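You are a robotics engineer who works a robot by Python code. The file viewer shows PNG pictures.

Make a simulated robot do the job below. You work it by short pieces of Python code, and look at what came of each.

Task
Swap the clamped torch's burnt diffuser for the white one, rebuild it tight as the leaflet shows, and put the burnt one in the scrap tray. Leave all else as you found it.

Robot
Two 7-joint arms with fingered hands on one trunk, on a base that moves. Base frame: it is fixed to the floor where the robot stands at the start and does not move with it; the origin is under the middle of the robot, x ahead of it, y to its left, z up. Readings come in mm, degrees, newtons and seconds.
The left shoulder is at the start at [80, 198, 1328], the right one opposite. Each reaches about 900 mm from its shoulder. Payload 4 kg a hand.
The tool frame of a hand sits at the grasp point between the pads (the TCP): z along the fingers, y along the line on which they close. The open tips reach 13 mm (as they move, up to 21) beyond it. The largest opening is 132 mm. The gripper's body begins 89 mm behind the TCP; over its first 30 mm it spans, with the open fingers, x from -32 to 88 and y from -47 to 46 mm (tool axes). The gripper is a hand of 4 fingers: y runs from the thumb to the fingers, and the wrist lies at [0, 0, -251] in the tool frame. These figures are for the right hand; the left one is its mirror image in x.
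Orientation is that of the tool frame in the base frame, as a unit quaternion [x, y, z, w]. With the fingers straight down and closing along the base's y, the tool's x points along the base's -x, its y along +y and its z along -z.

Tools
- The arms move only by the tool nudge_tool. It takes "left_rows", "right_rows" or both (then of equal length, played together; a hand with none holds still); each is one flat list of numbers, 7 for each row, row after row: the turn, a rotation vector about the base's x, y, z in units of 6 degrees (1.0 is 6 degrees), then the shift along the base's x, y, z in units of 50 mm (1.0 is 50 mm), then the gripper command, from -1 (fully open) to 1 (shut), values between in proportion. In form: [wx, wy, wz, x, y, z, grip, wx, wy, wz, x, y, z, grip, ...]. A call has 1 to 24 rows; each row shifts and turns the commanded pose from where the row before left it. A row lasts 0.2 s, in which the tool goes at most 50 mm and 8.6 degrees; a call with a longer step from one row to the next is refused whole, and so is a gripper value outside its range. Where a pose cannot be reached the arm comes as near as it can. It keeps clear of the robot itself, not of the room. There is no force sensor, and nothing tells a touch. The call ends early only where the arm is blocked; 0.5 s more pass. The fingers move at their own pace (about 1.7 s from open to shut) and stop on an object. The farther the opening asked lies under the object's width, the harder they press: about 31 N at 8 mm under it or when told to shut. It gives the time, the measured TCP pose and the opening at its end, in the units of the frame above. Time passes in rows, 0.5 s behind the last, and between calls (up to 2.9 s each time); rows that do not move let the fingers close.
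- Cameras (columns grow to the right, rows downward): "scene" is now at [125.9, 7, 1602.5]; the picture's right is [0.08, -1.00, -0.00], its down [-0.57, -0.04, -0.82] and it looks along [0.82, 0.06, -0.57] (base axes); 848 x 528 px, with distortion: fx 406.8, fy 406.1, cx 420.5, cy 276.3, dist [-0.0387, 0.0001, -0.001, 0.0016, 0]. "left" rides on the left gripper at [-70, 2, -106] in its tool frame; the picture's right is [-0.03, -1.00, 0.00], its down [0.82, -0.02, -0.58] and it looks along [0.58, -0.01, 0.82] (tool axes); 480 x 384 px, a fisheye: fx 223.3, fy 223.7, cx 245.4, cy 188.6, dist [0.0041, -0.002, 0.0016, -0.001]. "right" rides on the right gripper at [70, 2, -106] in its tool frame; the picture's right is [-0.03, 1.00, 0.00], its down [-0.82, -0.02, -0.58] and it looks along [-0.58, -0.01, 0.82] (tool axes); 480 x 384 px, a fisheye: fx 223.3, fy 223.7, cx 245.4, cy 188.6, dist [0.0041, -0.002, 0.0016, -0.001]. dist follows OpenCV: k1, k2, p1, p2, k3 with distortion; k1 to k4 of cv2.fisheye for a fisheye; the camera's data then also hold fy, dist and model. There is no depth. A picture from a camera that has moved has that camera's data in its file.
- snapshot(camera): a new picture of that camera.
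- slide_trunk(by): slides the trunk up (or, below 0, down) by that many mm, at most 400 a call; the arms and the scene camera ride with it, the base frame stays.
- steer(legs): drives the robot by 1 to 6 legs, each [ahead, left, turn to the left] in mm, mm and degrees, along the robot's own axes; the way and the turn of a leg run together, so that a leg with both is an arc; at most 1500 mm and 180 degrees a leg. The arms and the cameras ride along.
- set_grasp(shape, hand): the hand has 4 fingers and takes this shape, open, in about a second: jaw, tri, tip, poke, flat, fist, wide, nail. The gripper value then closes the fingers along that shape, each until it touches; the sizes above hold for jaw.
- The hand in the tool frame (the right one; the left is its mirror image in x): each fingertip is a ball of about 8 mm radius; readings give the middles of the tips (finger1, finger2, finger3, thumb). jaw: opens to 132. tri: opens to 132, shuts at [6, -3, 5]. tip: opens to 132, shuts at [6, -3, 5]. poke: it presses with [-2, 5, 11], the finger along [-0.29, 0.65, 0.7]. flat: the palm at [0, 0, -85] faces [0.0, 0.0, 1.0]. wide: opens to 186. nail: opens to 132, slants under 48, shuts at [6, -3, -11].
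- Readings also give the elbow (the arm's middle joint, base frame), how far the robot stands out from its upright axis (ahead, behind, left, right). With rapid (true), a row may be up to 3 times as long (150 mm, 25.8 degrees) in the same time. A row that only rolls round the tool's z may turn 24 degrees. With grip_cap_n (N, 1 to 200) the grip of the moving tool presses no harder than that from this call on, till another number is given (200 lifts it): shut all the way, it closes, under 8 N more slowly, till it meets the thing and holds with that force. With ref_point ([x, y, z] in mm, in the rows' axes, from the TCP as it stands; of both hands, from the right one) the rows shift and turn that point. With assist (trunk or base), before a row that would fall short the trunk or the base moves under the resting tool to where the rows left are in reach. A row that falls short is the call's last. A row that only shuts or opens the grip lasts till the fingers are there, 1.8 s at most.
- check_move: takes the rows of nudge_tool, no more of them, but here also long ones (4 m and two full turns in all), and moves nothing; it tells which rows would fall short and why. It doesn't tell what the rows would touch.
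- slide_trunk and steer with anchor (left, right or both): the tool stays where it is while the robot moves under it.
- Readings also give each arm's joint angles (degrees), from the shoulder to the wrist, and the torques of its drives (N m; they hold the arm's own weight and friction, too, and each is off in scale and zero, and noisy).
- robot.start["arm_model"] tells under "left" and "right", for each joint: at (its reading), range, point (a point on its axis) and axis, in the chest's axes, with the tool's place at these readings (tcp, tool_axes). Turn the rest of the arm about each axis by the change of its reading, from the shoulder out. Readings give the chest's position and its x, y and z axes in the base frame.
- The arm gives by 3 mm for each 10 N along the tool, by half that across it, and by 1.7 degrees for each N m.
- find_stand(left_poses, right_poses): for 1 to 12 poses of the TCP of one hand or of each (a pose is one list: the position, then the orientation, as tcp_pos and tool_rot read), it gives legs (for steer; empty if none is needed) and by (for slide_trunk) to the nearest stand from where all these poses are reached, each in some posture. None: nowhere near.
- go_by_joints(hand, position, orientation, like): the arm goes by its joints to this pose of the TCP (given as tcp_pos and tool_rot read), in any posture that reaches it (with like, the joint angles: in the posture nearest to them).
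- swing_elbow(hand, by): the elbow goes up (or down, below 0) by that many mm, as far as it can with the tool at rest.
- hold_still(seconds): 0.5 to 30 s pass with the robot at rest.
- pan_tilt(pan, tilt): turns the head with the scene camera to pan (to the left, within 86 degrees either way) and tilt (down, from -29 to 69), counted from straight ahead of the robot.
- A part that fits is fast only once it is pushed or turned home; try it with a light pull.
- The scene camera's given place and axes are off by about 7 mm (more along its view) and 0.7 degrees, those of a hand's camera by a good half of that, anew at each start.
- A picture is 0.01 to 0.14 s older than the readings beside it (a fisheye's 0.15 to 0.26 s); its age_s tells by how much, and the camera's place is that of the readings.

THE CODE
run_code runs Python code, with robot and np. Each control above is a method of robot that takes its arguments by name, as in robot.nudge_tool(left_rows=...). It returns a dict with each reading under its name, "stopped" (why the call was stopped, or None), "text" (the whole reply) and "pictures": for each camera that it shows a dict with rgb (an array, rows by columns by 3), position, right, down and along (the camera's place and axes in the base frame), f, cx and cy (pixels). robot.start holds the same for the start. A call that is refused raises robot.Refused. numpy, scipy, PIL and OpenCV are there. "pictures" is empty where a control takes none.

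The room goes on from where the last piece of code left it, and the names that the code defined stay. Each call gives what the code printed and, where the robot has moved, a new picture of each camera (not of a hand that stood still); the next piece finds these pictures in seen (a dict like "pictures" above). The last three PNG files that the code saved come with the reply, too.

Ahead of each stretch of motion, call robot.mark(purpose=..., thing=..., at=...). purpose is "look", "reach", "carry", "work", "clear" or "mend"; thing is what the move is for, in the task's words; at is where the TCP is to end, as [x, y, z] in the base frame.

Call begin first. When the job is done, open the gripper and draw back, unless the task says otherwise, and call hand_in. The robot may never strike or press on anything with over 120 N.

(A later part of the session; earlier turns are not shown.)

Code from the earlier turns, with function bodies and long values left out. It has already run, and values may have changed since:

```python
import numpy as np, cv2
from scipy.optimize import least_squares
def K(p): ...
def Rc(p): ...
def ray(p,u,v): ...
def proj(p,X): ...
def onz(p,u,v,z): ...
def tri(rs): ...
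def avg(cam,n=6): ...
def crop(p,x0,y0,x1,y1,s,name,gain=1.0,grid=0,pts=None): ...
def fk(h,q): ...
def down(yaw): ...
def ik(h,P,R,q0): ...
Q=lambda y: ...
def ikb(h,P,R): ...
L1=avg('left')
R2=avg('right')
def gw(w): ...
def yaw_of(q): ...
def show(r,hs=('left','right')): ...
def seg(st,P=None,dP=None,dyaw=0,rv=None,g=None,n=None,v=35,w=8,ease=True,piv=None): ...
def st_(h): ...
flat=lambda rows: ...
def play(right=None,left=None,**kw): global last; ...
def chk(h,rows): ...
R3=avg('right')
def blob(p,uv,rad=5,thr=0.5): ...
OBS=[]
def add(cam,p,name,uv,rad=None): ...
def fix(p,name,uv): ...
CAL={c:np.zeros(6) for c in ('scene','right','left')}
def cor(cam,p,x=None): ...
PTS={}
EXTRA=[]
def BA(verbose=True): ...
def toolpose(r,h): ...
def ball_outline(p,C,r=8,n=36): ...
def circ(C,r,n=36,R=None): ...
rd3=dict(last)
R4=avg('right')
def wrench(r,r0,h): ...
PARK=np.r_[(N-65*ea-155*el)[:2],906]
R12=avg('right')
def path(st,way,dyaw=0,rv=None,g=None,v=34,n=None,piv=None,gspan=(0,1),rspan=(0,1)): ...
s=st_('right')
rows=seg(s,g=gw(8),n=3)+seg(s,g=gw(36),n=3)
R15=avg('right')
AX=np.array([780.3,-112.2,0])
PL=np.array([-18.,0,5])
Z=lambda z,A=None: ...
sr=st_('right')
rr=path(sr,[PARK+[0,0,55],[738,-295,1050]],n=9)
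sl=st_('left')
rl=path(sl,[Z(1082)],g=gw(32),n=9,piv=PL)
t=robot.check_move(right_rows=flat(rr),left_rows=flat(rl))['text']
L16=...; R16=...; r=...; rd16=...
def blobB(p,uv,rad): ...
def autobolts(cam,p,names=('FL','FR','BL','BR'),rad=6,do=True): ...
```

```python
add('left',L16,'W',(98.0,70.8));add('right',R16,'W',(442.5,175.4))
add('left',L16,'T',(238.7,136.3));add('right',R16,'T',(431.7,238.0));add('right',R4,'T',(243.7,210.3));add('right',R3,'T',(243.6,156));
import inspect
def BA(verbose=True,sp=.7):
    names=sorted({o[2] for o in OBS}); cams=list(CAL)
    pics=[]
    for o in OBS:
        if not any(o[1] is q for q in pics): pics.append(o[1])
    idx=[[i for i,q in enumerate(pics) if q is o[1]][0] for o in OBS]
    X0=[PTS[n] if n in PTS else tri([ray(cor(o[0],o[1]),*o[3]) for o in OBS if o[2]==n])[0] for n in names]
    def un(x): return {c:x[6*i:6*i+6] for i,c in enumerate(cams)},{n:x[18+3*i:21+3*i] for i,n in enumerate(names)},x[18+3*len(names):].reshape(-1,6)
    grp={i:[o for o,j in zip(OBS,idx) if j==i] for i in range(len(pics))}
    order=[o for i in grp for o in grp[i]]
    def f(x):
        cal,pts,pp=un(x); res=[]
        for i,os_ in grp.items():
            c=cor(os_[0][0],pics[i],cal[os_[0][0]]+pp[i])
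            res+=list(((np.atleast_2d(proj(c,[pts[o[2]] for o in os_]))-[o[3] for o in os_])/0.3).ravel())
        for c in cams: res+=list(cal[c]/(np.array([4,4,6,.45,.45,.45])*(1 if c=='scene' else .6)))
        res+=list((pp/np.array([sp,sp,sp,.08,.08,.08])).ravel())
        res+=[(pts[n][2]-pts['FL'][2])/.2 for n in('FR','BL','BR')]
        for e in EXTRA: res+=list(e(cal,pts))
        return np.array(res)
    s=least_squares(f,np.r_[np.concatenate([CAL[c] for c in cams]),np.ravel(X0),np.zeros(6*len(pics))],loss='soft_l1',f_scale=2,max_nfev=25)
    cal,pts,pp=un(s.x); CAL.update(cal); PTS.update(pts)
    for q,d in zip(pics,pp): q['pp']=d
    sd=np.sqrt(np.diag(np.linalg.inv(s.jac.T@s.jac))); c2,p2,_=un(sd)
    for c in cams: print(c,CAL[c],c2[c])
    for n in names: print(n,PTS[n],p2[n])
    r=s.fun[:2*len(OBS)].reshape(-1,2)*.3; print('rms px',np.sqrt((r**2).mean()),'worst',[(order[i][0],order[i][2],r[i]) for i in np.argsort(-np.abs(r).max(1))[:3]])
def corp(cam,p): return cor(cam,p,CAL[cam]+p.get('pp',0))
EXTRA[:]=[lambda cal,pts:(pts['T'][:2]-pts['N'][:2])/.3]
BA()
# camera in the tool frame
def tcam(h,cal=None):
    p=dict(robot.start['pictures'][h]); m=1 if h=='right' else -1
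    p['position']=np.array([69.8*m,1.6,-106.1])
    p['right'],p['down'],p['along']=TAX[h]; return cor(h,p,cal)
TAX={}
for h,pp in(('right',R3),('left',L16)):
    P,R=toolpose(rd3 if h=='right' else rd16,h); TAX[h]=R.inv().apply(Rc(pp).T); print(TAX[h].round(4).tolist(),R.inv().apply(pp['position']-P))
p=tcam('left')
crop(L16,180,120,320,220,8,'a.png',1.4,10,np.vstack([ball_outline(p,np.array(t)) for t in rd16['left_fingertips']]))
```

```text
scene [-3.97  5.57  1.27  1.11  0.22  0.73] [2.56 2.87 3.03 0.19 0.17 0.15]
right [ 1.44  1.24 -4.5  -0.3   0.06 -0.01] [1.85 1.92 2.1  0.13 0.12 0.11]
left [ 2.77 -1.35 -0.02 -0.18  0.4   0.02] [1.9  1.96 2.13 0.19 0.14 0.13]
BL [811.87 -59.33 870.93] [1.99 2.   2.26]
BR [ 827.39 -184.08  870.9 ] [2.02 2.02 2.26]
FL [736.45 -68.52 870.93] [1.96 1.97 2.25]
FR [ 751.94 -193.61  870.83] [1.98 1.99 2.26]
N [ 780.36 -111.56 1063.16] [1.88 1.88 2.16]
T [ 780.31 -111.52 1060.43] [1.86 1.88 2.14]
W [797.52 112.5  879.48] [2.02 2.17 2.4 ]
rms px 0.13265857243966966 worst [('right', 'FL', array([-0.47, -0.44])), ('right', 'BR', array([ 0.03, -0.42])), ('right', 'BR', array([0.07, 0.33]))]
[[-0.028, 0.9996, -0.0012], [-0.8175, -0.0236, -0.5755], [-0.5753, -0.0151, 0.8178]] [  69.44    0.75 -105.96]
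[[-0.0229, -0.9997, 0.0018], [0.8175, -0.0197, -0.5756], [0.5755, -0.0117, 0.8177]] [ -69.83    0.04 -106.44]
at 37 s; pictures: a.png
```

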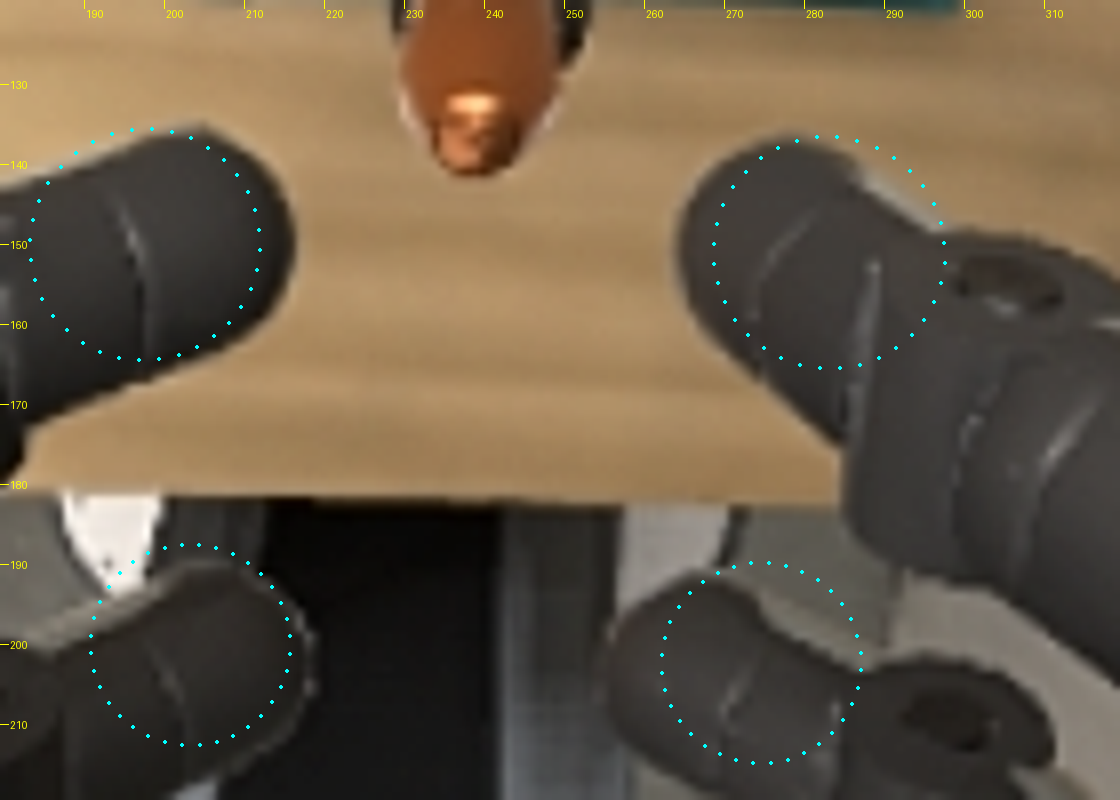

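```python
from scipy.ndimage import map_coordinates
def edges(p,c,angs,r0,r1):
    a=p['rgb'].astype(float); out=[]
    for t in np.radians(angs):
        rr=np.arange(r0,r1,.1); u=c[0]+rr*np.cos(t); v=c[1]+rr*np.sin(t)
        g=map_coordinates(a[...,0],[v,u],order=3); d=np.gradient(g); i=np.argmax(d)
        if 2<i<len(rr)-3 and d[i]>1.0: out.append((u[i],v[i]))
    return np.array(out)
A_L=np.arange(-75,50,10); A_R=180-A_L
FE=[]
for h,p,L in [('left',L16,[((202,150),A_L,-1,1),((278.5,151),A_R,-1,-1)]),
              ('right',R15,[((199,147.5),A_L,1,-1),((289.5,145.5),A_R,1,1),((206.5,197),np.arange(-75,-15,10).tolist()+[30,40,50],-1,-1),((285.5,195.5),180-np.r_[np.arange(-75,-15,10),30,40,50],-1,1)]),
              ('right',R16,[((199,147.5),np.arange(-75,0,10),1,-1),((289.5,145.5),A_R,1,1),((285.5,195.5),A_R,-1,1)]),
              ('left',L1,[((116,152),np.arange(-120,30,10),-1,1),((362,156),180-np.arange(-120,30,10),-1,-1)])]:
    for c,an,sx,sy in L:
        e=edges(p,c,an,8,18); FE.append((h,p,sx,sy,e))
crop(L16,180,120,320,220,8,'a.png',1.4,10,np.vstack([f[4] for f in FE if f[1] is L16]))
crop(R15,180,120,320,220,8,'b.png',1.4,10,np.vstack([f[4] for f in FE if f[1] is R15]))
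crop(L1,90,125,390,230,4,'c.png',1.4,10,np.vstack([f[4] for f in FE if f[1] is L1]))
for h,p,sx,sy,e in FE:
    c=tcam(h,np.zeros(6)); D=np.array([ray(c,*uv)[1] for uv in e])
    n=np.linalg.lstsq(D,np.ones(len(D)),rcond=None)[0]; ang=np.arccos(1/np.linalg.norm(n)); n/=np.linalg.norm(n)
    X=c['position']+n*(5-c['position'][2])/n[2]
    print(h,sx,sy,len(e),X,'r',np.sin(ang)*np.linalg.norm(X-c['position']))
```

```text
left -1 1 13 [-17.15  24.42   5.  ] r 7.786614350479839
left -1 -1 13 [-17.21 -17.67   5.  ] r 7.950646609505679
right 1 -1 13 [ 20.12 -25.09   5.  ] r 7.578115059700931
right 1 1 13 [20.37 23.88  5.  ] r 7.138634116961332
right -1 -1 9 [-14.02 -24.7    5.  ] r 7.222470257020292
right -1 1 9 [-14.08  23.98   5.  ] r 7.2290243192031465
right 1 -1 8 [ 20.32 -24.77   5.  ] r 7.104290828192361
right 1 1 13 [20.35 24.05  5.  ] r 6.963996636628588
right -1 1 13 [-13.93  24.06   5.  ] r 6.968079775939578
left -1 1 15 [-17.61  79.88   5.  ] r 8.048252938074656
left -1 -1 15 [-17.19 -69.17   5.  ] r 7.9048406098494866
at 37 s; pictures: a.png, b.png, c.png
```

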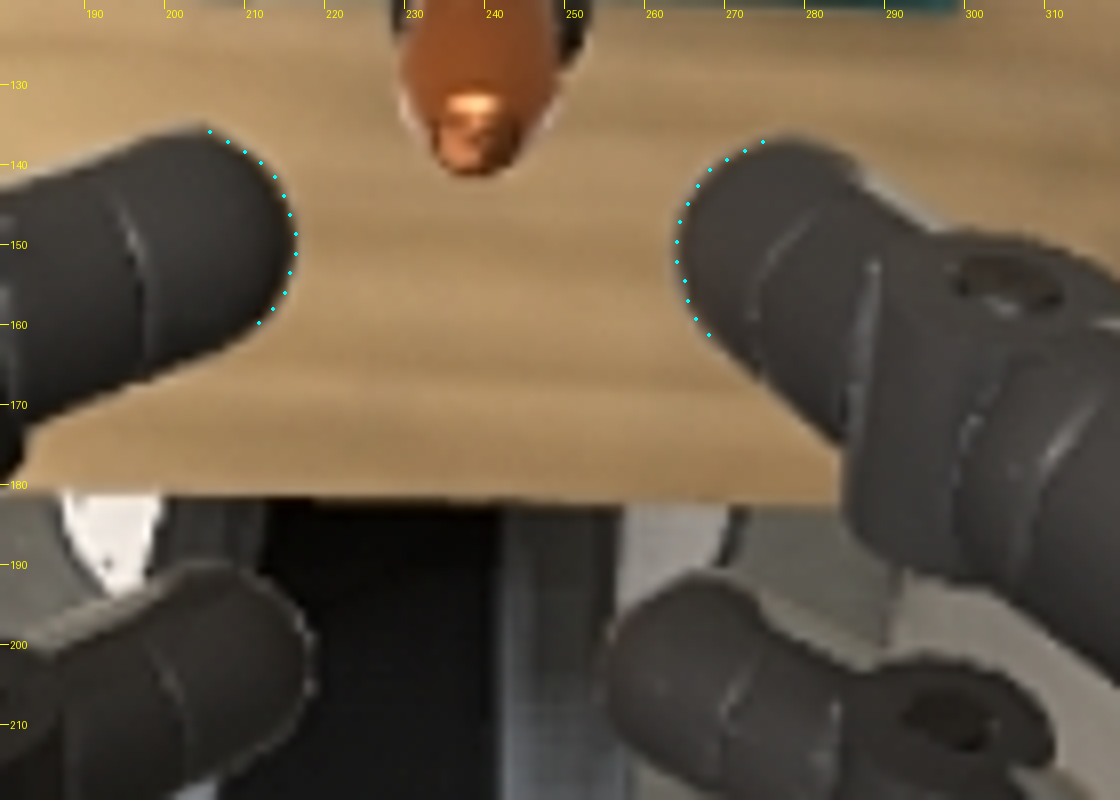

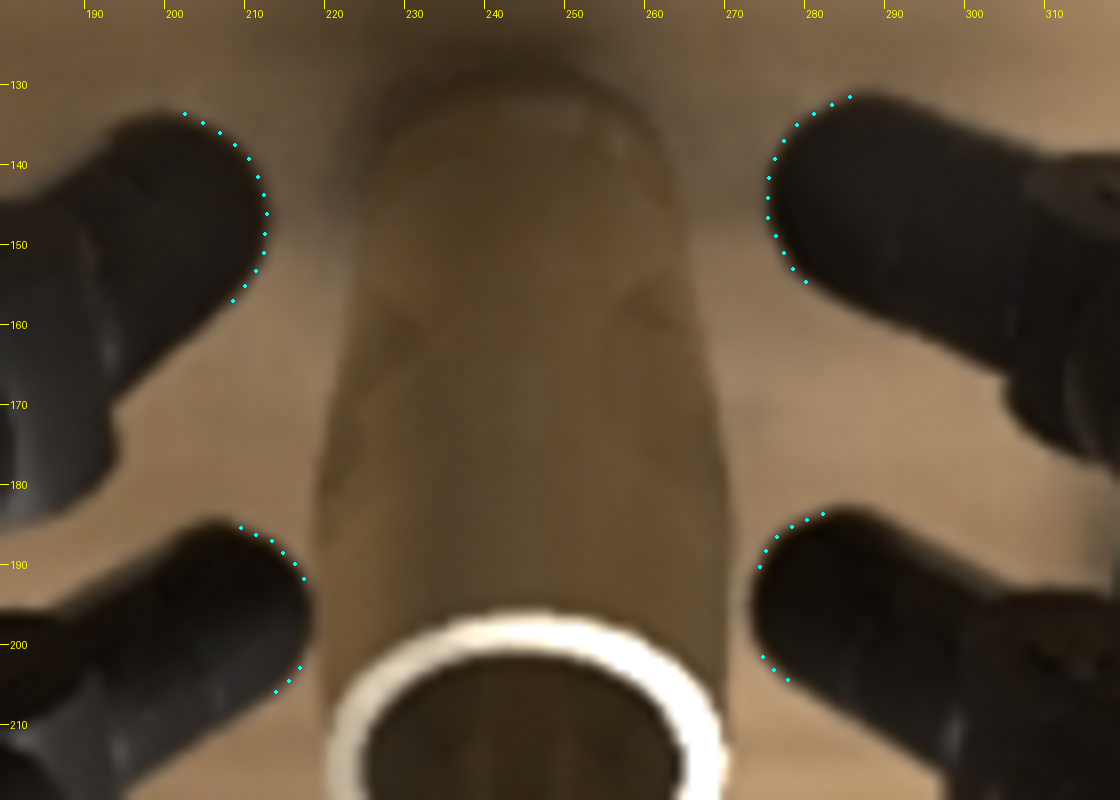

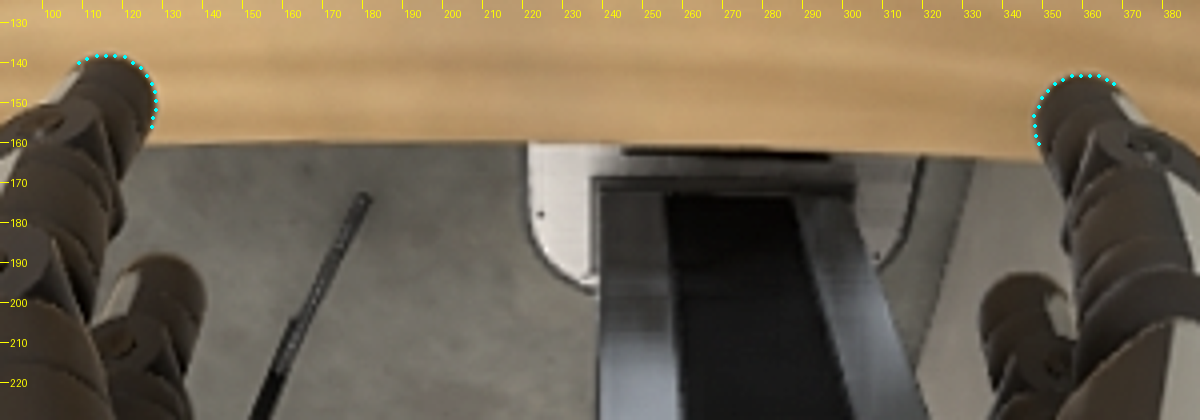

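```python
for c,an,sx,sy in [((127,152),np.arange(-120,30,10),1,-1),((362,147),180-np.arange(-120,30,10),1,1)]:
    FE.append(('right',R2,sx,sy,edges(R2,c,an,8,18)))
for c,an,sx,sy in [((206,202.5),np.arange(0,70,10),1,1),((267.5,204),np.arange(110,260,10),1,-1)]:
    pass
FB=[]
for h,p,sx,sy,e in FE:
    c=tcam(h,np.zeros(6)); D=np.array([ray(c,*uv)[1] for uv in e])
    n=np.linalg.lstsq(D,np.ones(len(D)),rcond=None)[0]; n/=np.linalg.norm(n)
    FB.append((h,sx,sy,proj(c,c['position']+100*n)))
def tipXY(cal):
    cs={h:tcam(h,cal[h]) for h in('left','right')}
    return np.array([onz(cs[h],*uv,5.1)[:2] for h,sx,sy,uv in FB])
def fing(cal,pts):
    X=tipXY(cal); r=[(X[i,0]-17.9*FB[i][1])/.5 for i in range(len(FB))]
    r+=[(X[a,1]+X[b,1])/2/.45 for a,b in((0,1),(2,3),(4,5),(9,10),(11,12))]
    r+=[(abs(X[a,1]-X[b,1])-w)/1. for a,b,w in((9,10,147.6),(11,12,148),(2,3,51.3),(4,5,51.8))]
    return r
EXTRA[:]=[EXTRA[0],fing]
BA(); print(tipXY(CAL))
T=PTS['T']
def intool(h,p,X):  # base point -> tool frame, by way of picture p
    a=corp(h,p); b=tcam(h); return b['position']+Rc(b)@Rc(a).T@(np.array(X)-a['position'])
print('T in left tool',intool('left',L16,T),' N in right tool R4',intool('right',R4,PTS['N']))
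```

```text
scene [-3.48  4.33  0.92  1.07  0.25  0.66] [2.13 2.39 2.42 0.18 0.16 0.15]
right [ 0.48  2.39 -5.12 -0.26  0.03 -0.09] [0.4  0.34 0.6  0.13 0.11 0.09]
left [ 3.21 -0.81  0.04 -0.11  0.53  0.01] [0.55 0.42 0.71 0.17 0.13 0.11]
BL [812.18 -60.35 871.68] [0.64 0.57 0.77]
BR [ 827.87 -185.1   871.65] [0.67 0.58 0.77]
FL [736.78 -69.58 871.67] [0.56 0.52 0.75]
FR [ 752.43 -194.71  871.59] [0.57 0.54 0.76]
N [ 780.73 -112.37 1064.18] [0.5  0.43 0.72]
T [ 780.66 -112.33 1061.47] [0.42 0.42 0.61]
W [797.64 111.4  880.06] [0.75 0.97 1.14]
rms px 0.13473628610882318 worst [('right', 'FL', array([-0.49, -0.43])), ('right', 'BR', array([ 0.04, -0.44])), ('right', 'BR', array([0.07, 0.32]))]
[[-17.79  20.  ]
 [-17.92 -21.96]
 [ 17.88 -26.02]
 [ 18.23  25.56]
 [-18.2  -25.58]
 [-18.16  25.76]
 [ 18.09 -25.67]
 [ 18.22  25.74]
 [-18.    25.84]
 [-18.17  74.92]
 [-17.97 -73.64]
 [ 18.08 -73.1 ]
 [ 17.83  73.8 ]]
T in left tool [-17.82   0.31  25.8 ]  N in right tool R4 [  0.75  -0.56 -33.63]
at 37 s; pictures: none, as the robot has not moved
```

```python
AX=PTS['T'].copy()
prof=[(1061.5,3.5),(1053,6.5),(1029,6.5),(1028.5,9),(1006.5,9),(996.5,11),(984.5,11.5),(984.5,14.5),(970.5,14.5)]
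ov=lambda h,p,prof,A=None:np.vstack([proj(corp(h,p),circ(Z(z,A),r,40)) for z,r in prof])
crop(R16,380,165,445,250,14,'a.png',1.8,10,ov('right',R16,prof))
crop(L16,220,85,260,150,16,'b.png',1.3,5,ov('left',L16,prof[:4]))
crop(R16,380,165,445,250,14,'c.png',2.2,10)
```

```text
at 37 s; pictures: a.png, b.png, c.png
```

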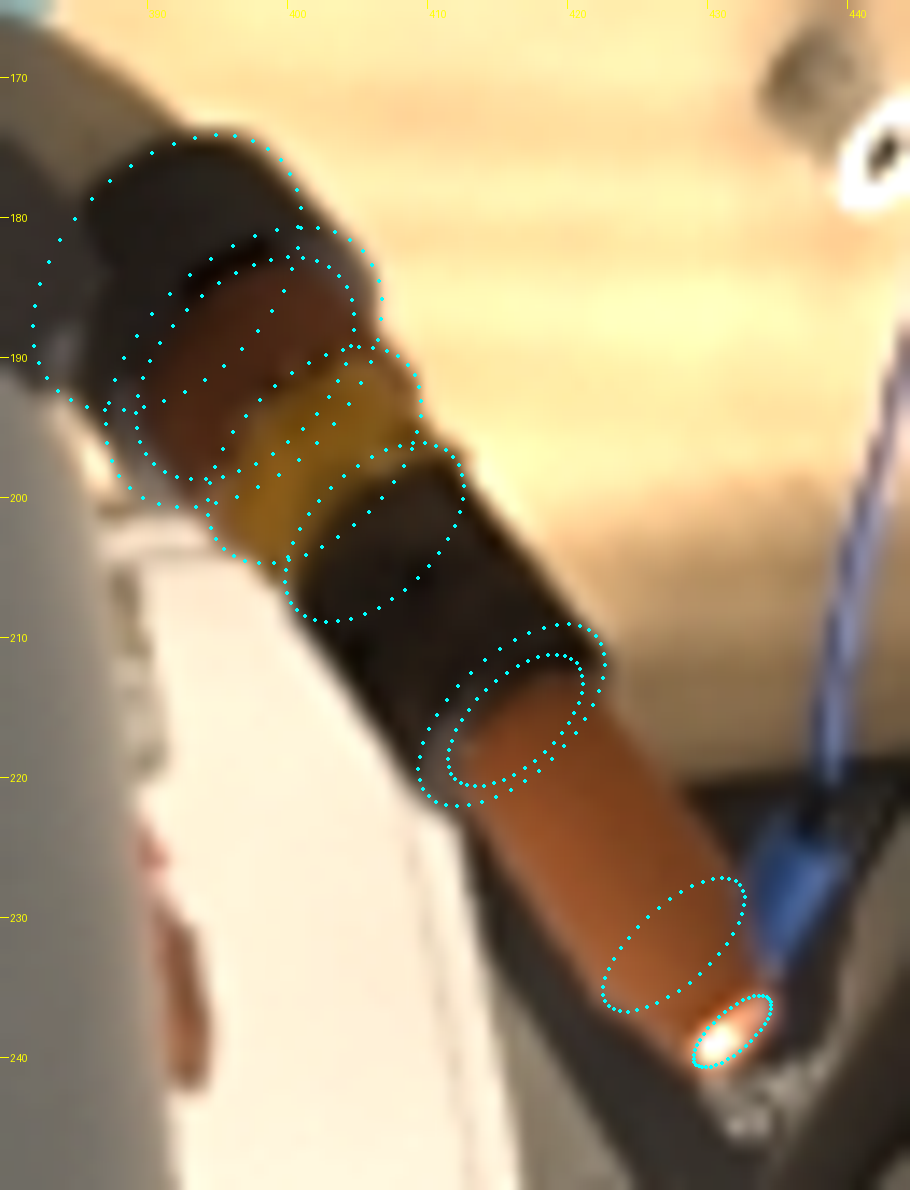

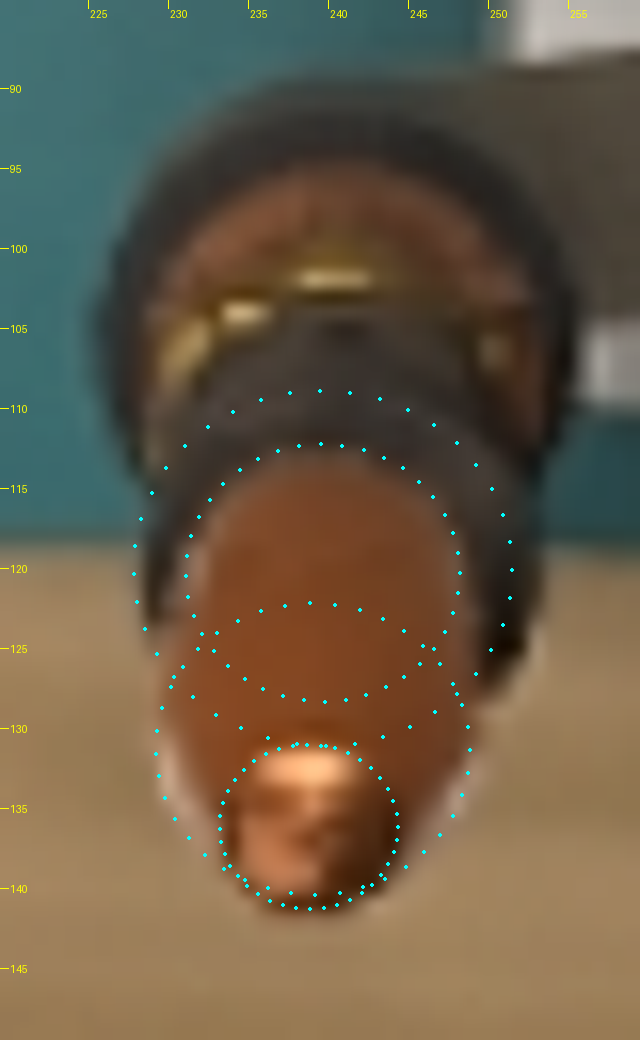

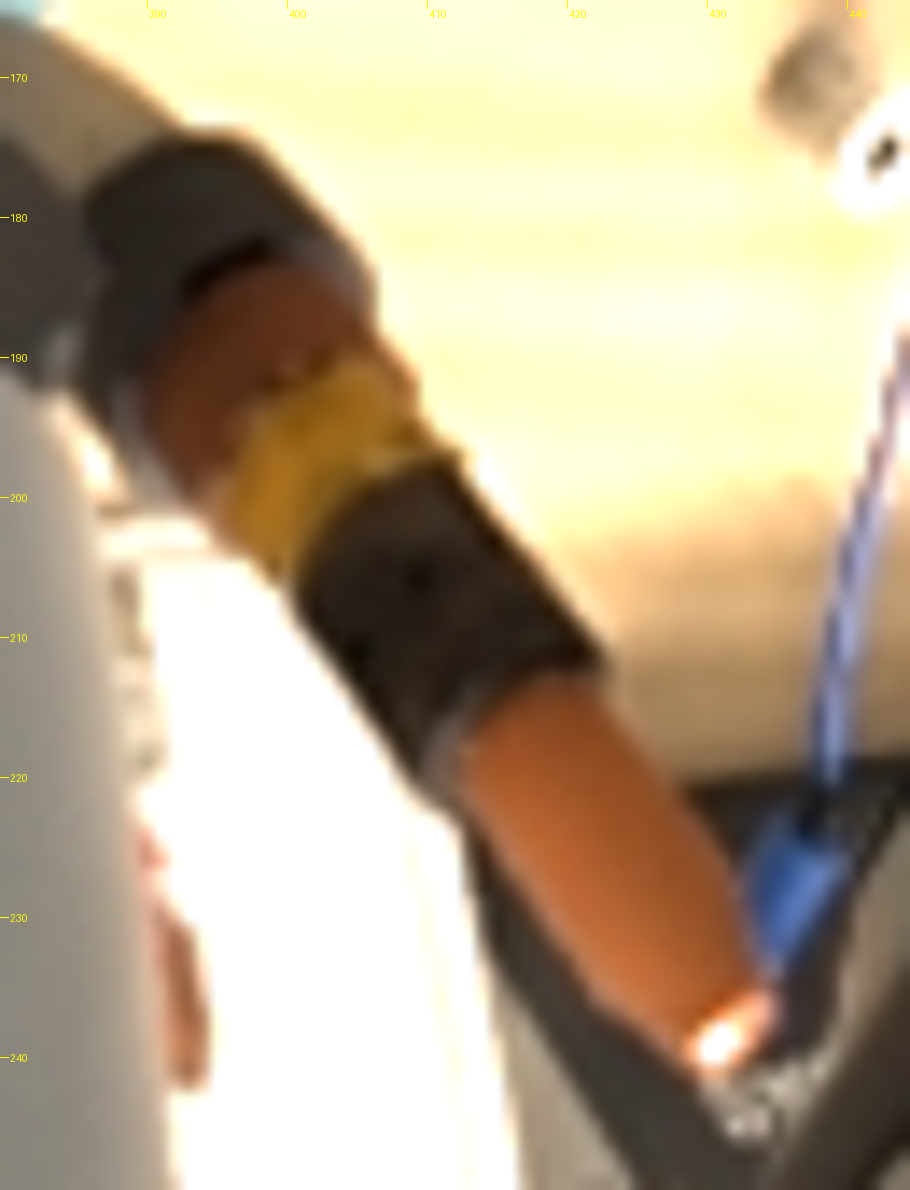

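```python
sl=st_('left'); rl=seg(sl,dP=[0,0.2,-39],g=gw(26),n=5)
robot.mark(purpose="reach",thing="contact tip",at=[float(x) for x in sl['P']])
r=play(left=(sl,rl)); rd17=dict(r)
L17=avg('left'); R17=avg('right')
p=tcam('left')
tipprof=[(-13.5,3.5),(-5,6.5),(17.5,6.5)]
ovt=lambda h,prof,xy:np.vstack([proj(tcam(h),circ([xy[0],xy[1],z],r,40)) for z,r in prof])
crop(L17,195,100,285,190,12,'a.png',1.3,10,ovt('left',tipprof,(-18,0)))
crop(R17,380,165,465,265,10,'b.png',1.8,10)
```

```text
left t 38.7 pos [761.5, -112.6, 1049.5] cmd [ 762.4 -114.2 1048. ] yaw 7.1 z [ -0.11  -0.01 -57.3 ] w 25.1
   tips [[-17.9, 21.5, 4.8], [17.7, 21.0, 5.8], [18.1, -21.3, 5.5], [-18.0, -21.3, 6.1]] 
   q [-34.0, -2.4, 67.7, 46.6, 121.4, 146.0, -114.6] tau [0.86, 11.97, 12.37, 6.4, -0.16, 0.1, 0.08]
at 39 s; pictures: scene, left, a.png, b.png
```

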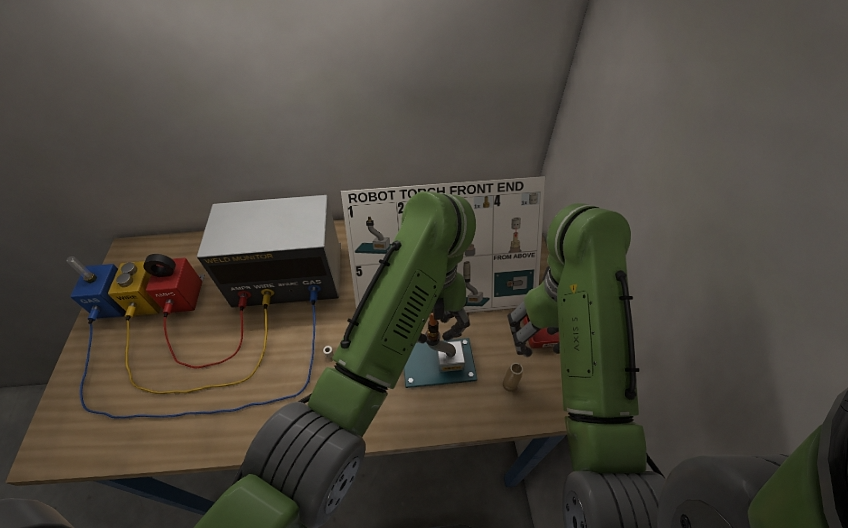

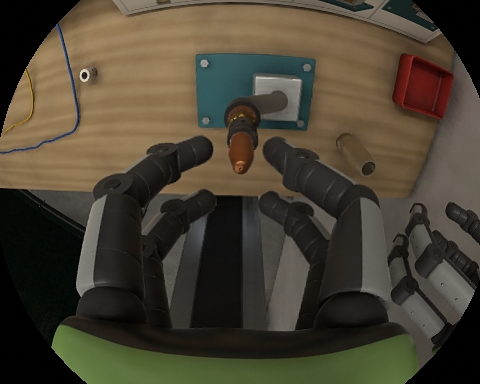

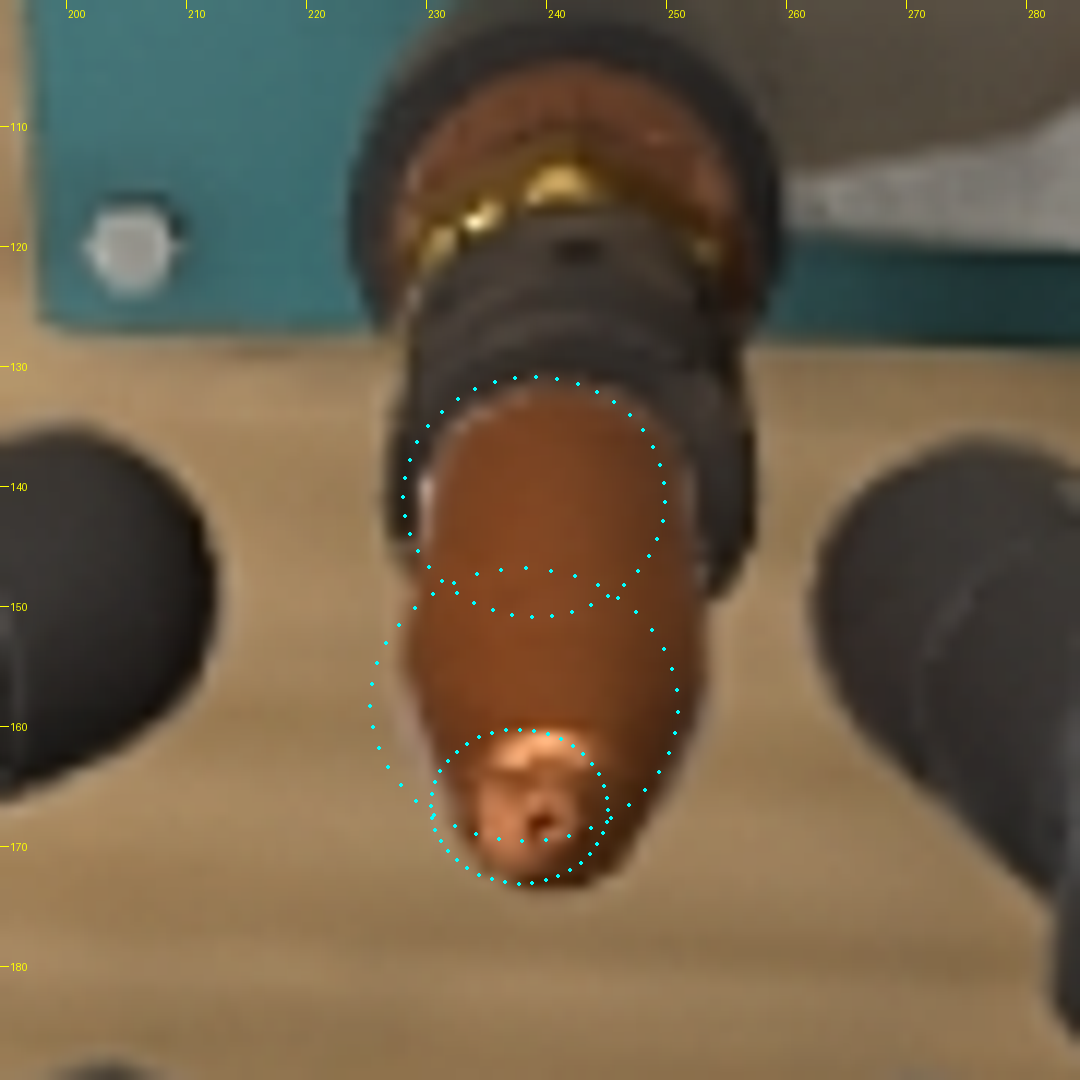

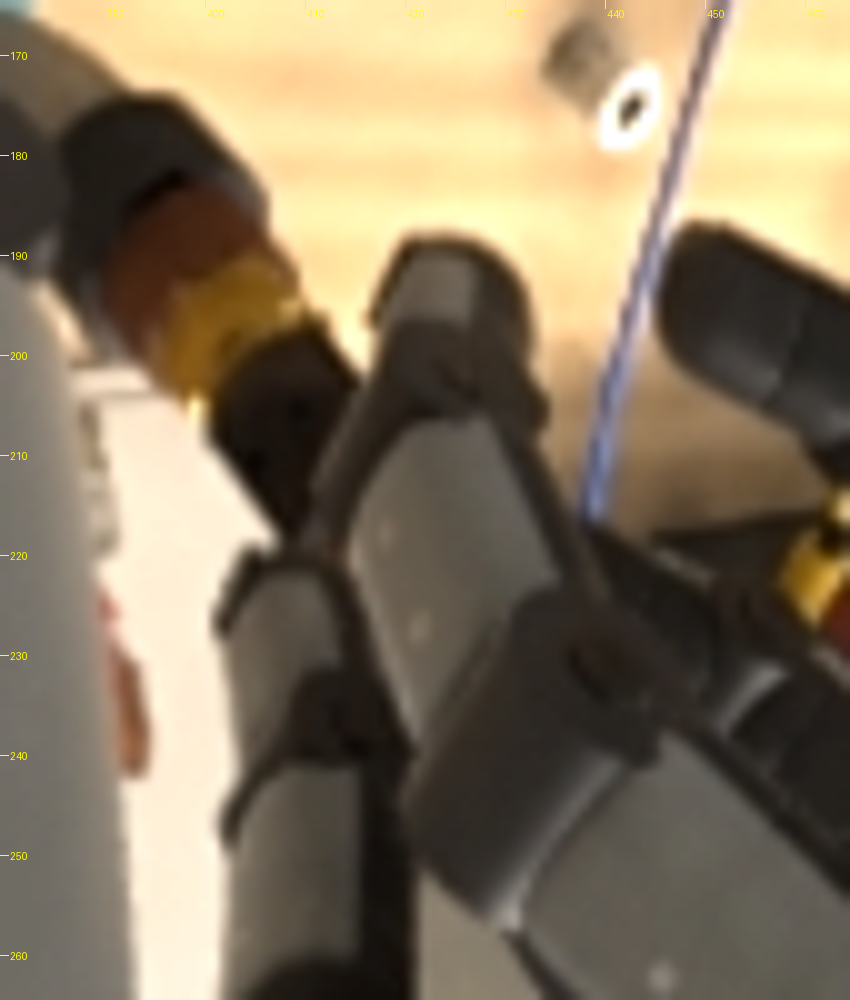

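```python
add('left',L17,'T',(239.8,167.3)); autobolts('left',L17)
sl=st_('left'); ey=sl['R'].apply([0,1,0]); rl=seg(sl,dP=-0.9*ey,g=gw(20),n=1)+seg(sl,g=1,n=1)
robot.mark(purpose="reach",thing="contact tip",at=[float(x) for x in sl['P']])
r=play(left=(sl,rl),grip_cap_n=20); rd18=dict(r); print(wrench(r,rd17,'left'))
L18=avg('left')
crop(L18,195,100,285,220,9,'a.png',1.3,10,ovt('left',tipprof,(-18,0)))
```

```text
left FL [203.87 119.51] [1.49 0.83]
left FR [298.53 122.24] [-1.07 -1.74]
left BL [202.06  62.22] [1.71 0.74]
left BR [304.74  66.12] [1.8  0.92]
left t 40.0 pos [761.5, -115.7, 1049.0] cmd [ 762.5 -115.1 1048. ] yaw 7.1 z [ -0.11  -0.01 -57.3 ] w 12.0
   tips [[-17.8, 16.7, 4.7], [17.9, 8.6, 6.2], [18.4, -10.4, 6.4], [-18.5, -16.6, 5.9]] 
   q [-34.1, -2.2, 67.6, 46.5, 121.4, 146.1, -114.5] tau [1.19, 12.58, 12.22, 6.13, -0.06, 0.04, 0.06]
(array([ 1.93, -0.59, -1.01]), array([-0.07,  0.27, -0.02]))
at 40 s; pictures: scene, left, a.png
```

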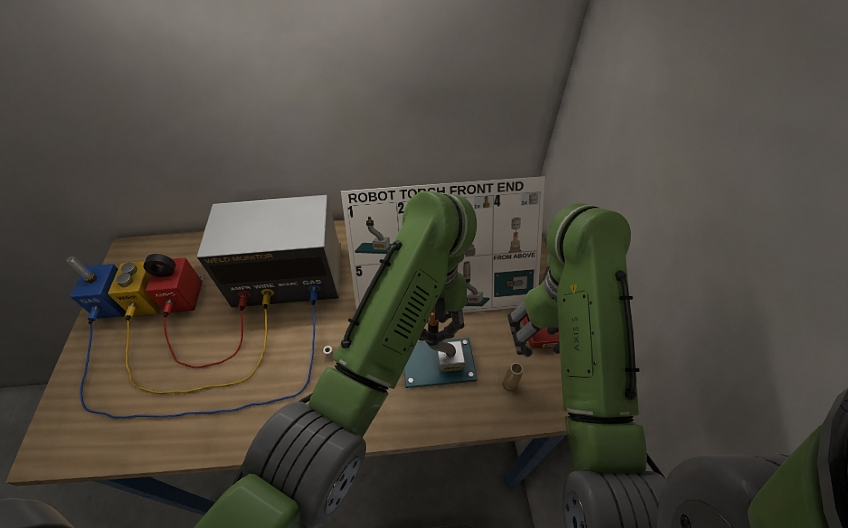

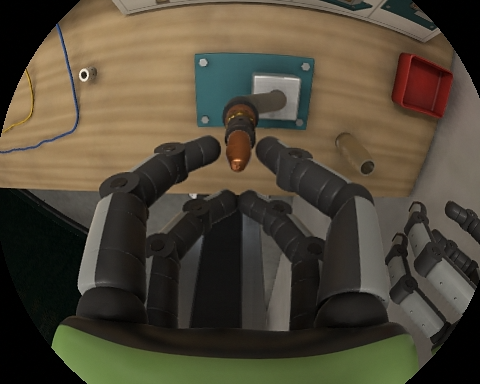

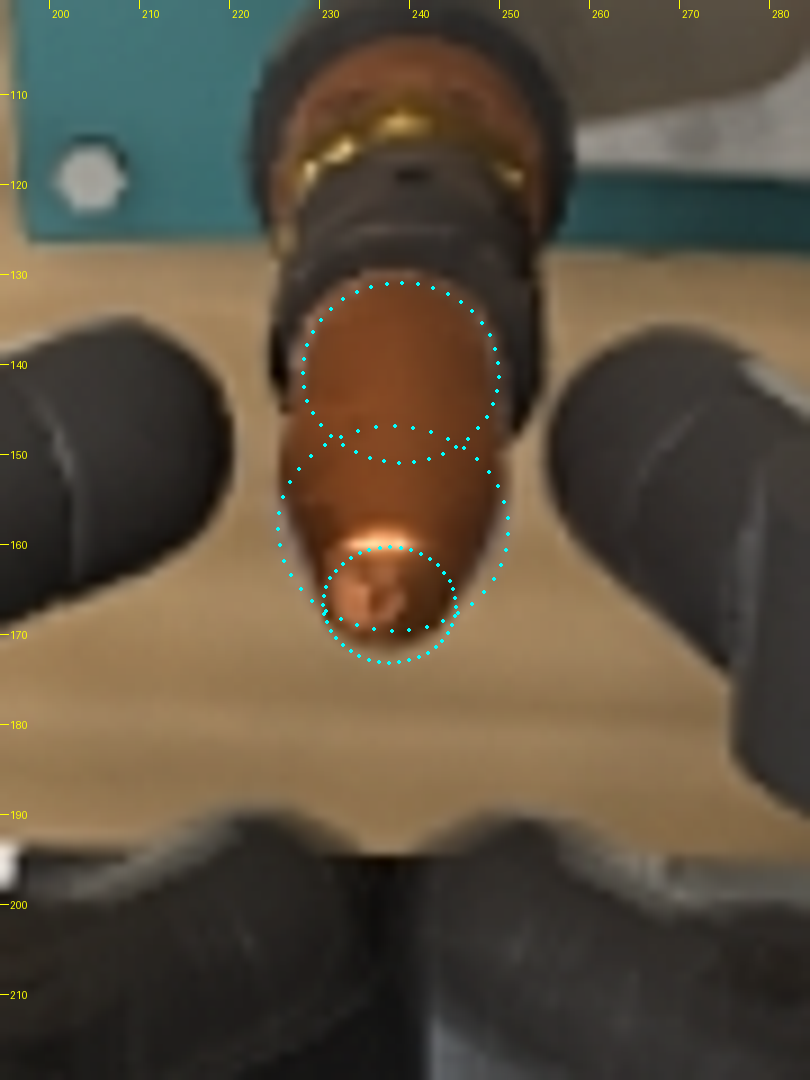

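```python
L18=avg('left',3)
crop(L18,195,100,285,220,9,'a.png',1.3,10,ovt('left',tipprof,(-18,0)))
print(L18['age_s'])
```

```text
0.202
at 40 s; pictures: a.png
```

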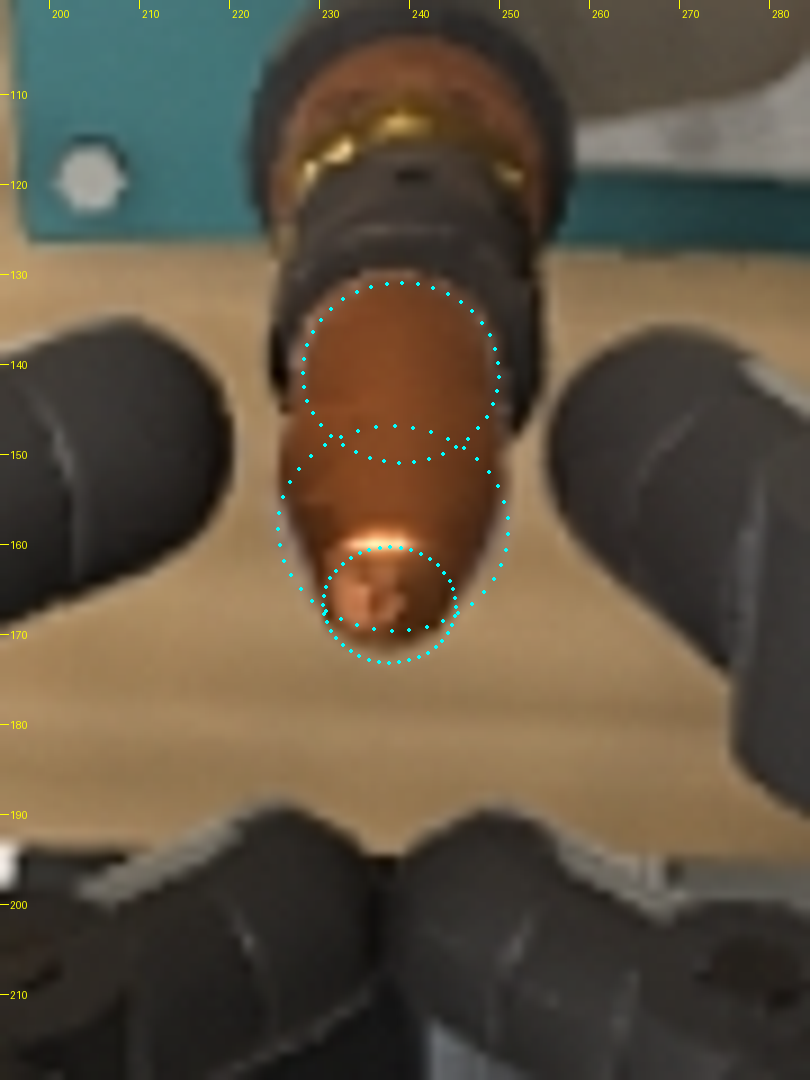

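```python
r=robot.hold_still(seconds=1.0); last=r; show(r,('left',)); rd18=dict(r); print(wrench(r,rd17,'left'))
L18=avg('left',3)
crop(L18,195,100,285,220,9,'a.png',1.3,10,ovt('left',tipprof,(-18,0)))
```

```text
left t 41.4 pos [761.3, -115.8, 1049.1] cmd [ 762.5 -115.1 1048. ] yaw 7.1 z [ -0.11  -0.01 -57.3 ] w 9.0
   tips [[-17.6, 12.0, 4.6], [17.7, 5.1, 4.8], [17.9, -6.2, 5.0], [-17.8, -12.7, 3.9]] 
   q [-34.1, -2.2, 67.6, 46.5, 121.4, 146.1, -114.5] tau [1.25, 13.14, 12.49, 6.35, -0.31, -0.03, -0.02]
(array([1.1 , 0.51, 0.71]), array([ 0.09,  0.28, -0.1 ]))
at 41 s; pictures: scene, a.png
```

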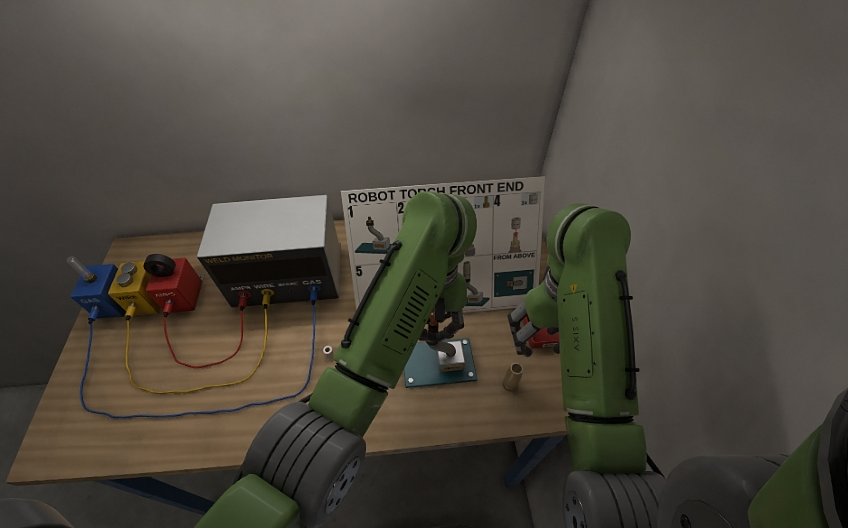

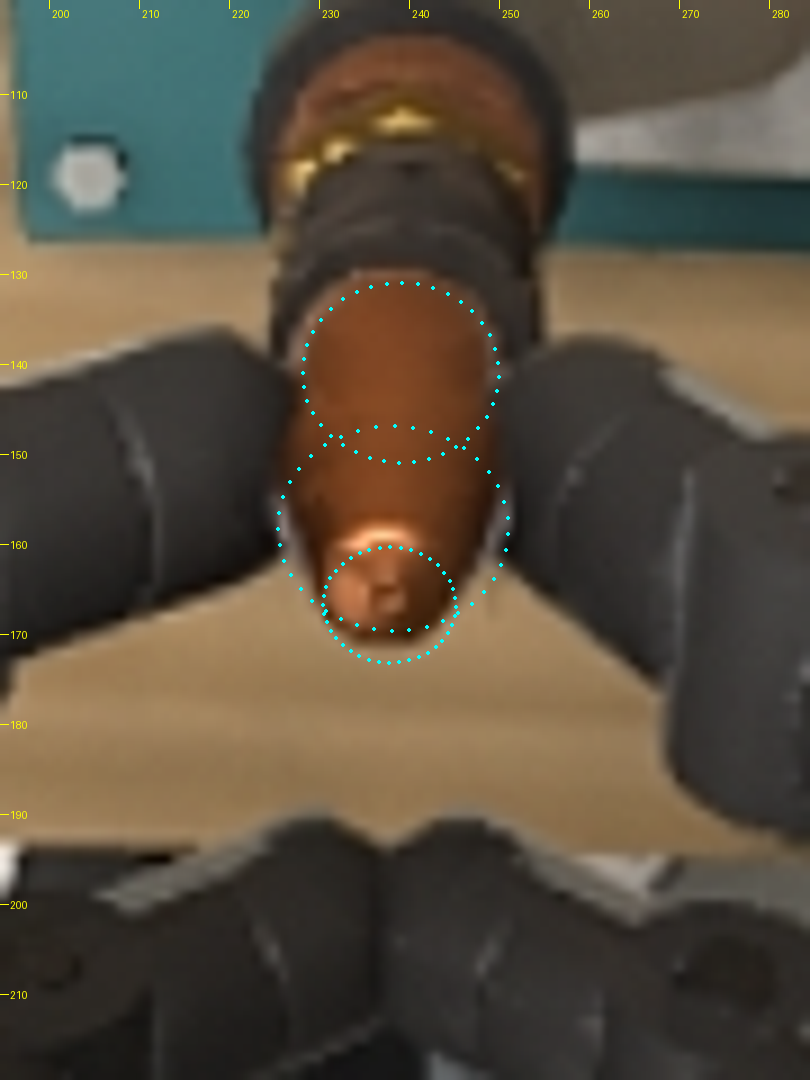

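```python
sl=st_('left'); rl=seg(sl,dP=[0,0,4],n=2,ease=False)
robot.mark(purpose="work",thing="contact tip",at=[float(x) for x in sl['P']])
r=play(left=(sl,rl)); print(wrench(r,rd17,'left'))
L19=avg('left',3); R19=avg('right',3)
crop(L19,195,100,285,220,9,'a.png',1.3,10,ovt('left',tipprof,(-18,0)))
crop(R19,380,165,465,265,10,'b.png',1.8,10)
```

```text
left t 42.3 pos [761.3, -113.4, 1051.3] cmd [ 762.5 -115.1 1052. ] yaw 7.0 z [ -0.34  -0.02 -57.3 ] w 8.2
   tips [[-18.0, 10.9, 4.4], [17.7, 5.1, 4.8], [17.9, -4.4, 4.6], [-17.8, -12.7, 3.9]] 
   q [-34.1, -2.3, 68.2, 46.0, 121.0, 146.7, -115.0] tau [0.67, 16.11, 15.08, 8.15, -0.19, -0.23, 0.08]
(array([ 3.41, -2.03,  4.75]), array([0.19, 0.18, 0.  ]))
at 42 s; pictures: scene, a.png, b.png
```

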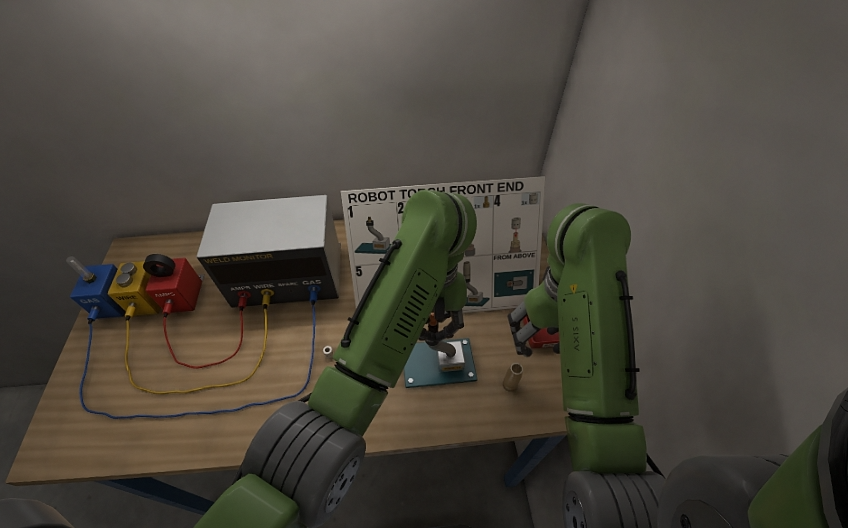

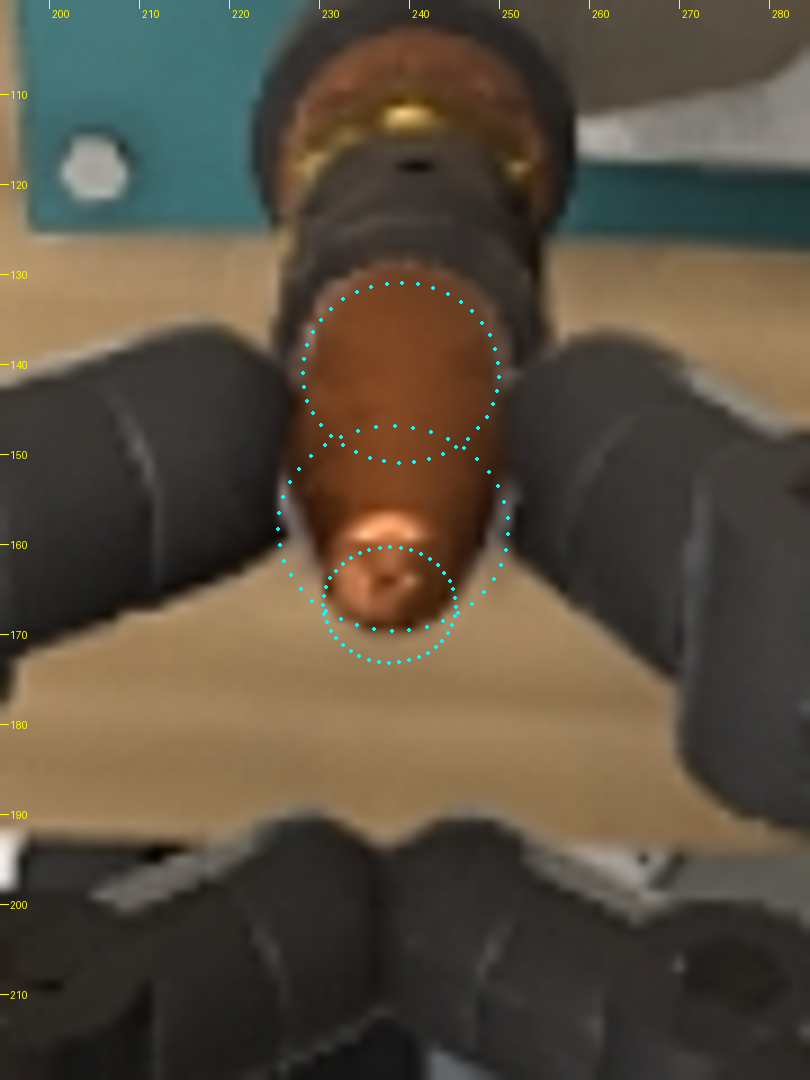

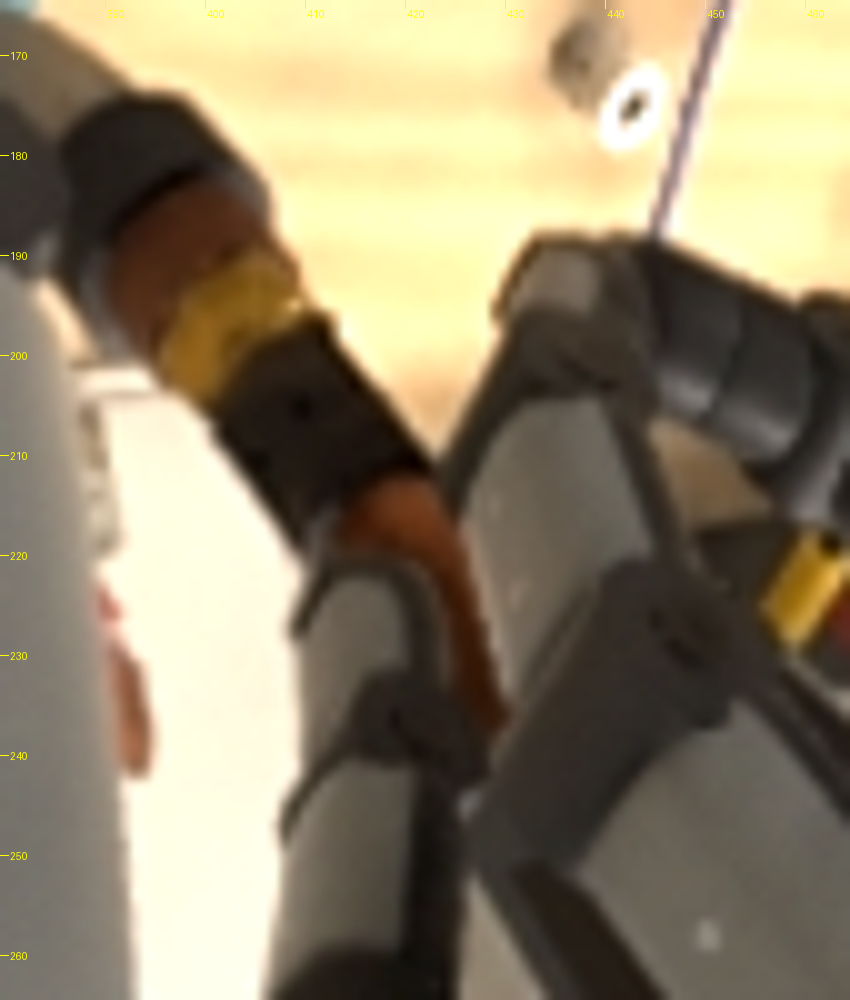

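```python
sl=st_('left'); rl=seg(sl,dP=[0,0,-2.5],dyaw=24,piv=PL,n=4,ease=False)
robot.mark(purpose="work",thing="contact tip",at=[float(x) for x in sl['P']])
r=play(left=(sl,rl)); print(wrench(r,rd17,'left'))
L20=avg('left',3); R20=avg('right',3)
crop(L20,195,100,285,220,9,'a.png',1.3,10,ovt('left',tipprof,(-18,0)))
crop(R20,380,165,465,265,10,'b.png',1.8,10)
```

```text
left t 43.5 pos [763.5, -122.2, 1050.7] cmd [ 765.  -122.2 1049.5] yaw 31.0 z [ -0.25   0.05 -57.3 ] w 7.0
   tips [[-18.0, 10.9, 4.4], [17.6, 4.7, 4.3], [17.9, -4.4, 4.6], [-17.2, -12.0, 4.5]] 
   q [-34.8, 1.2, 62.2, 49.8, 118.5, 149.7, -92.7] tau [0.43, 14.38, 13.01, 6.85, 0.08, 0.17, 0.01]
(array([ 1.75, -1.9 ,  1.64]), array([ 0.13,  0.32, -0.06]))
at 44 s; pictures: scene, left, a.png, b.png
```

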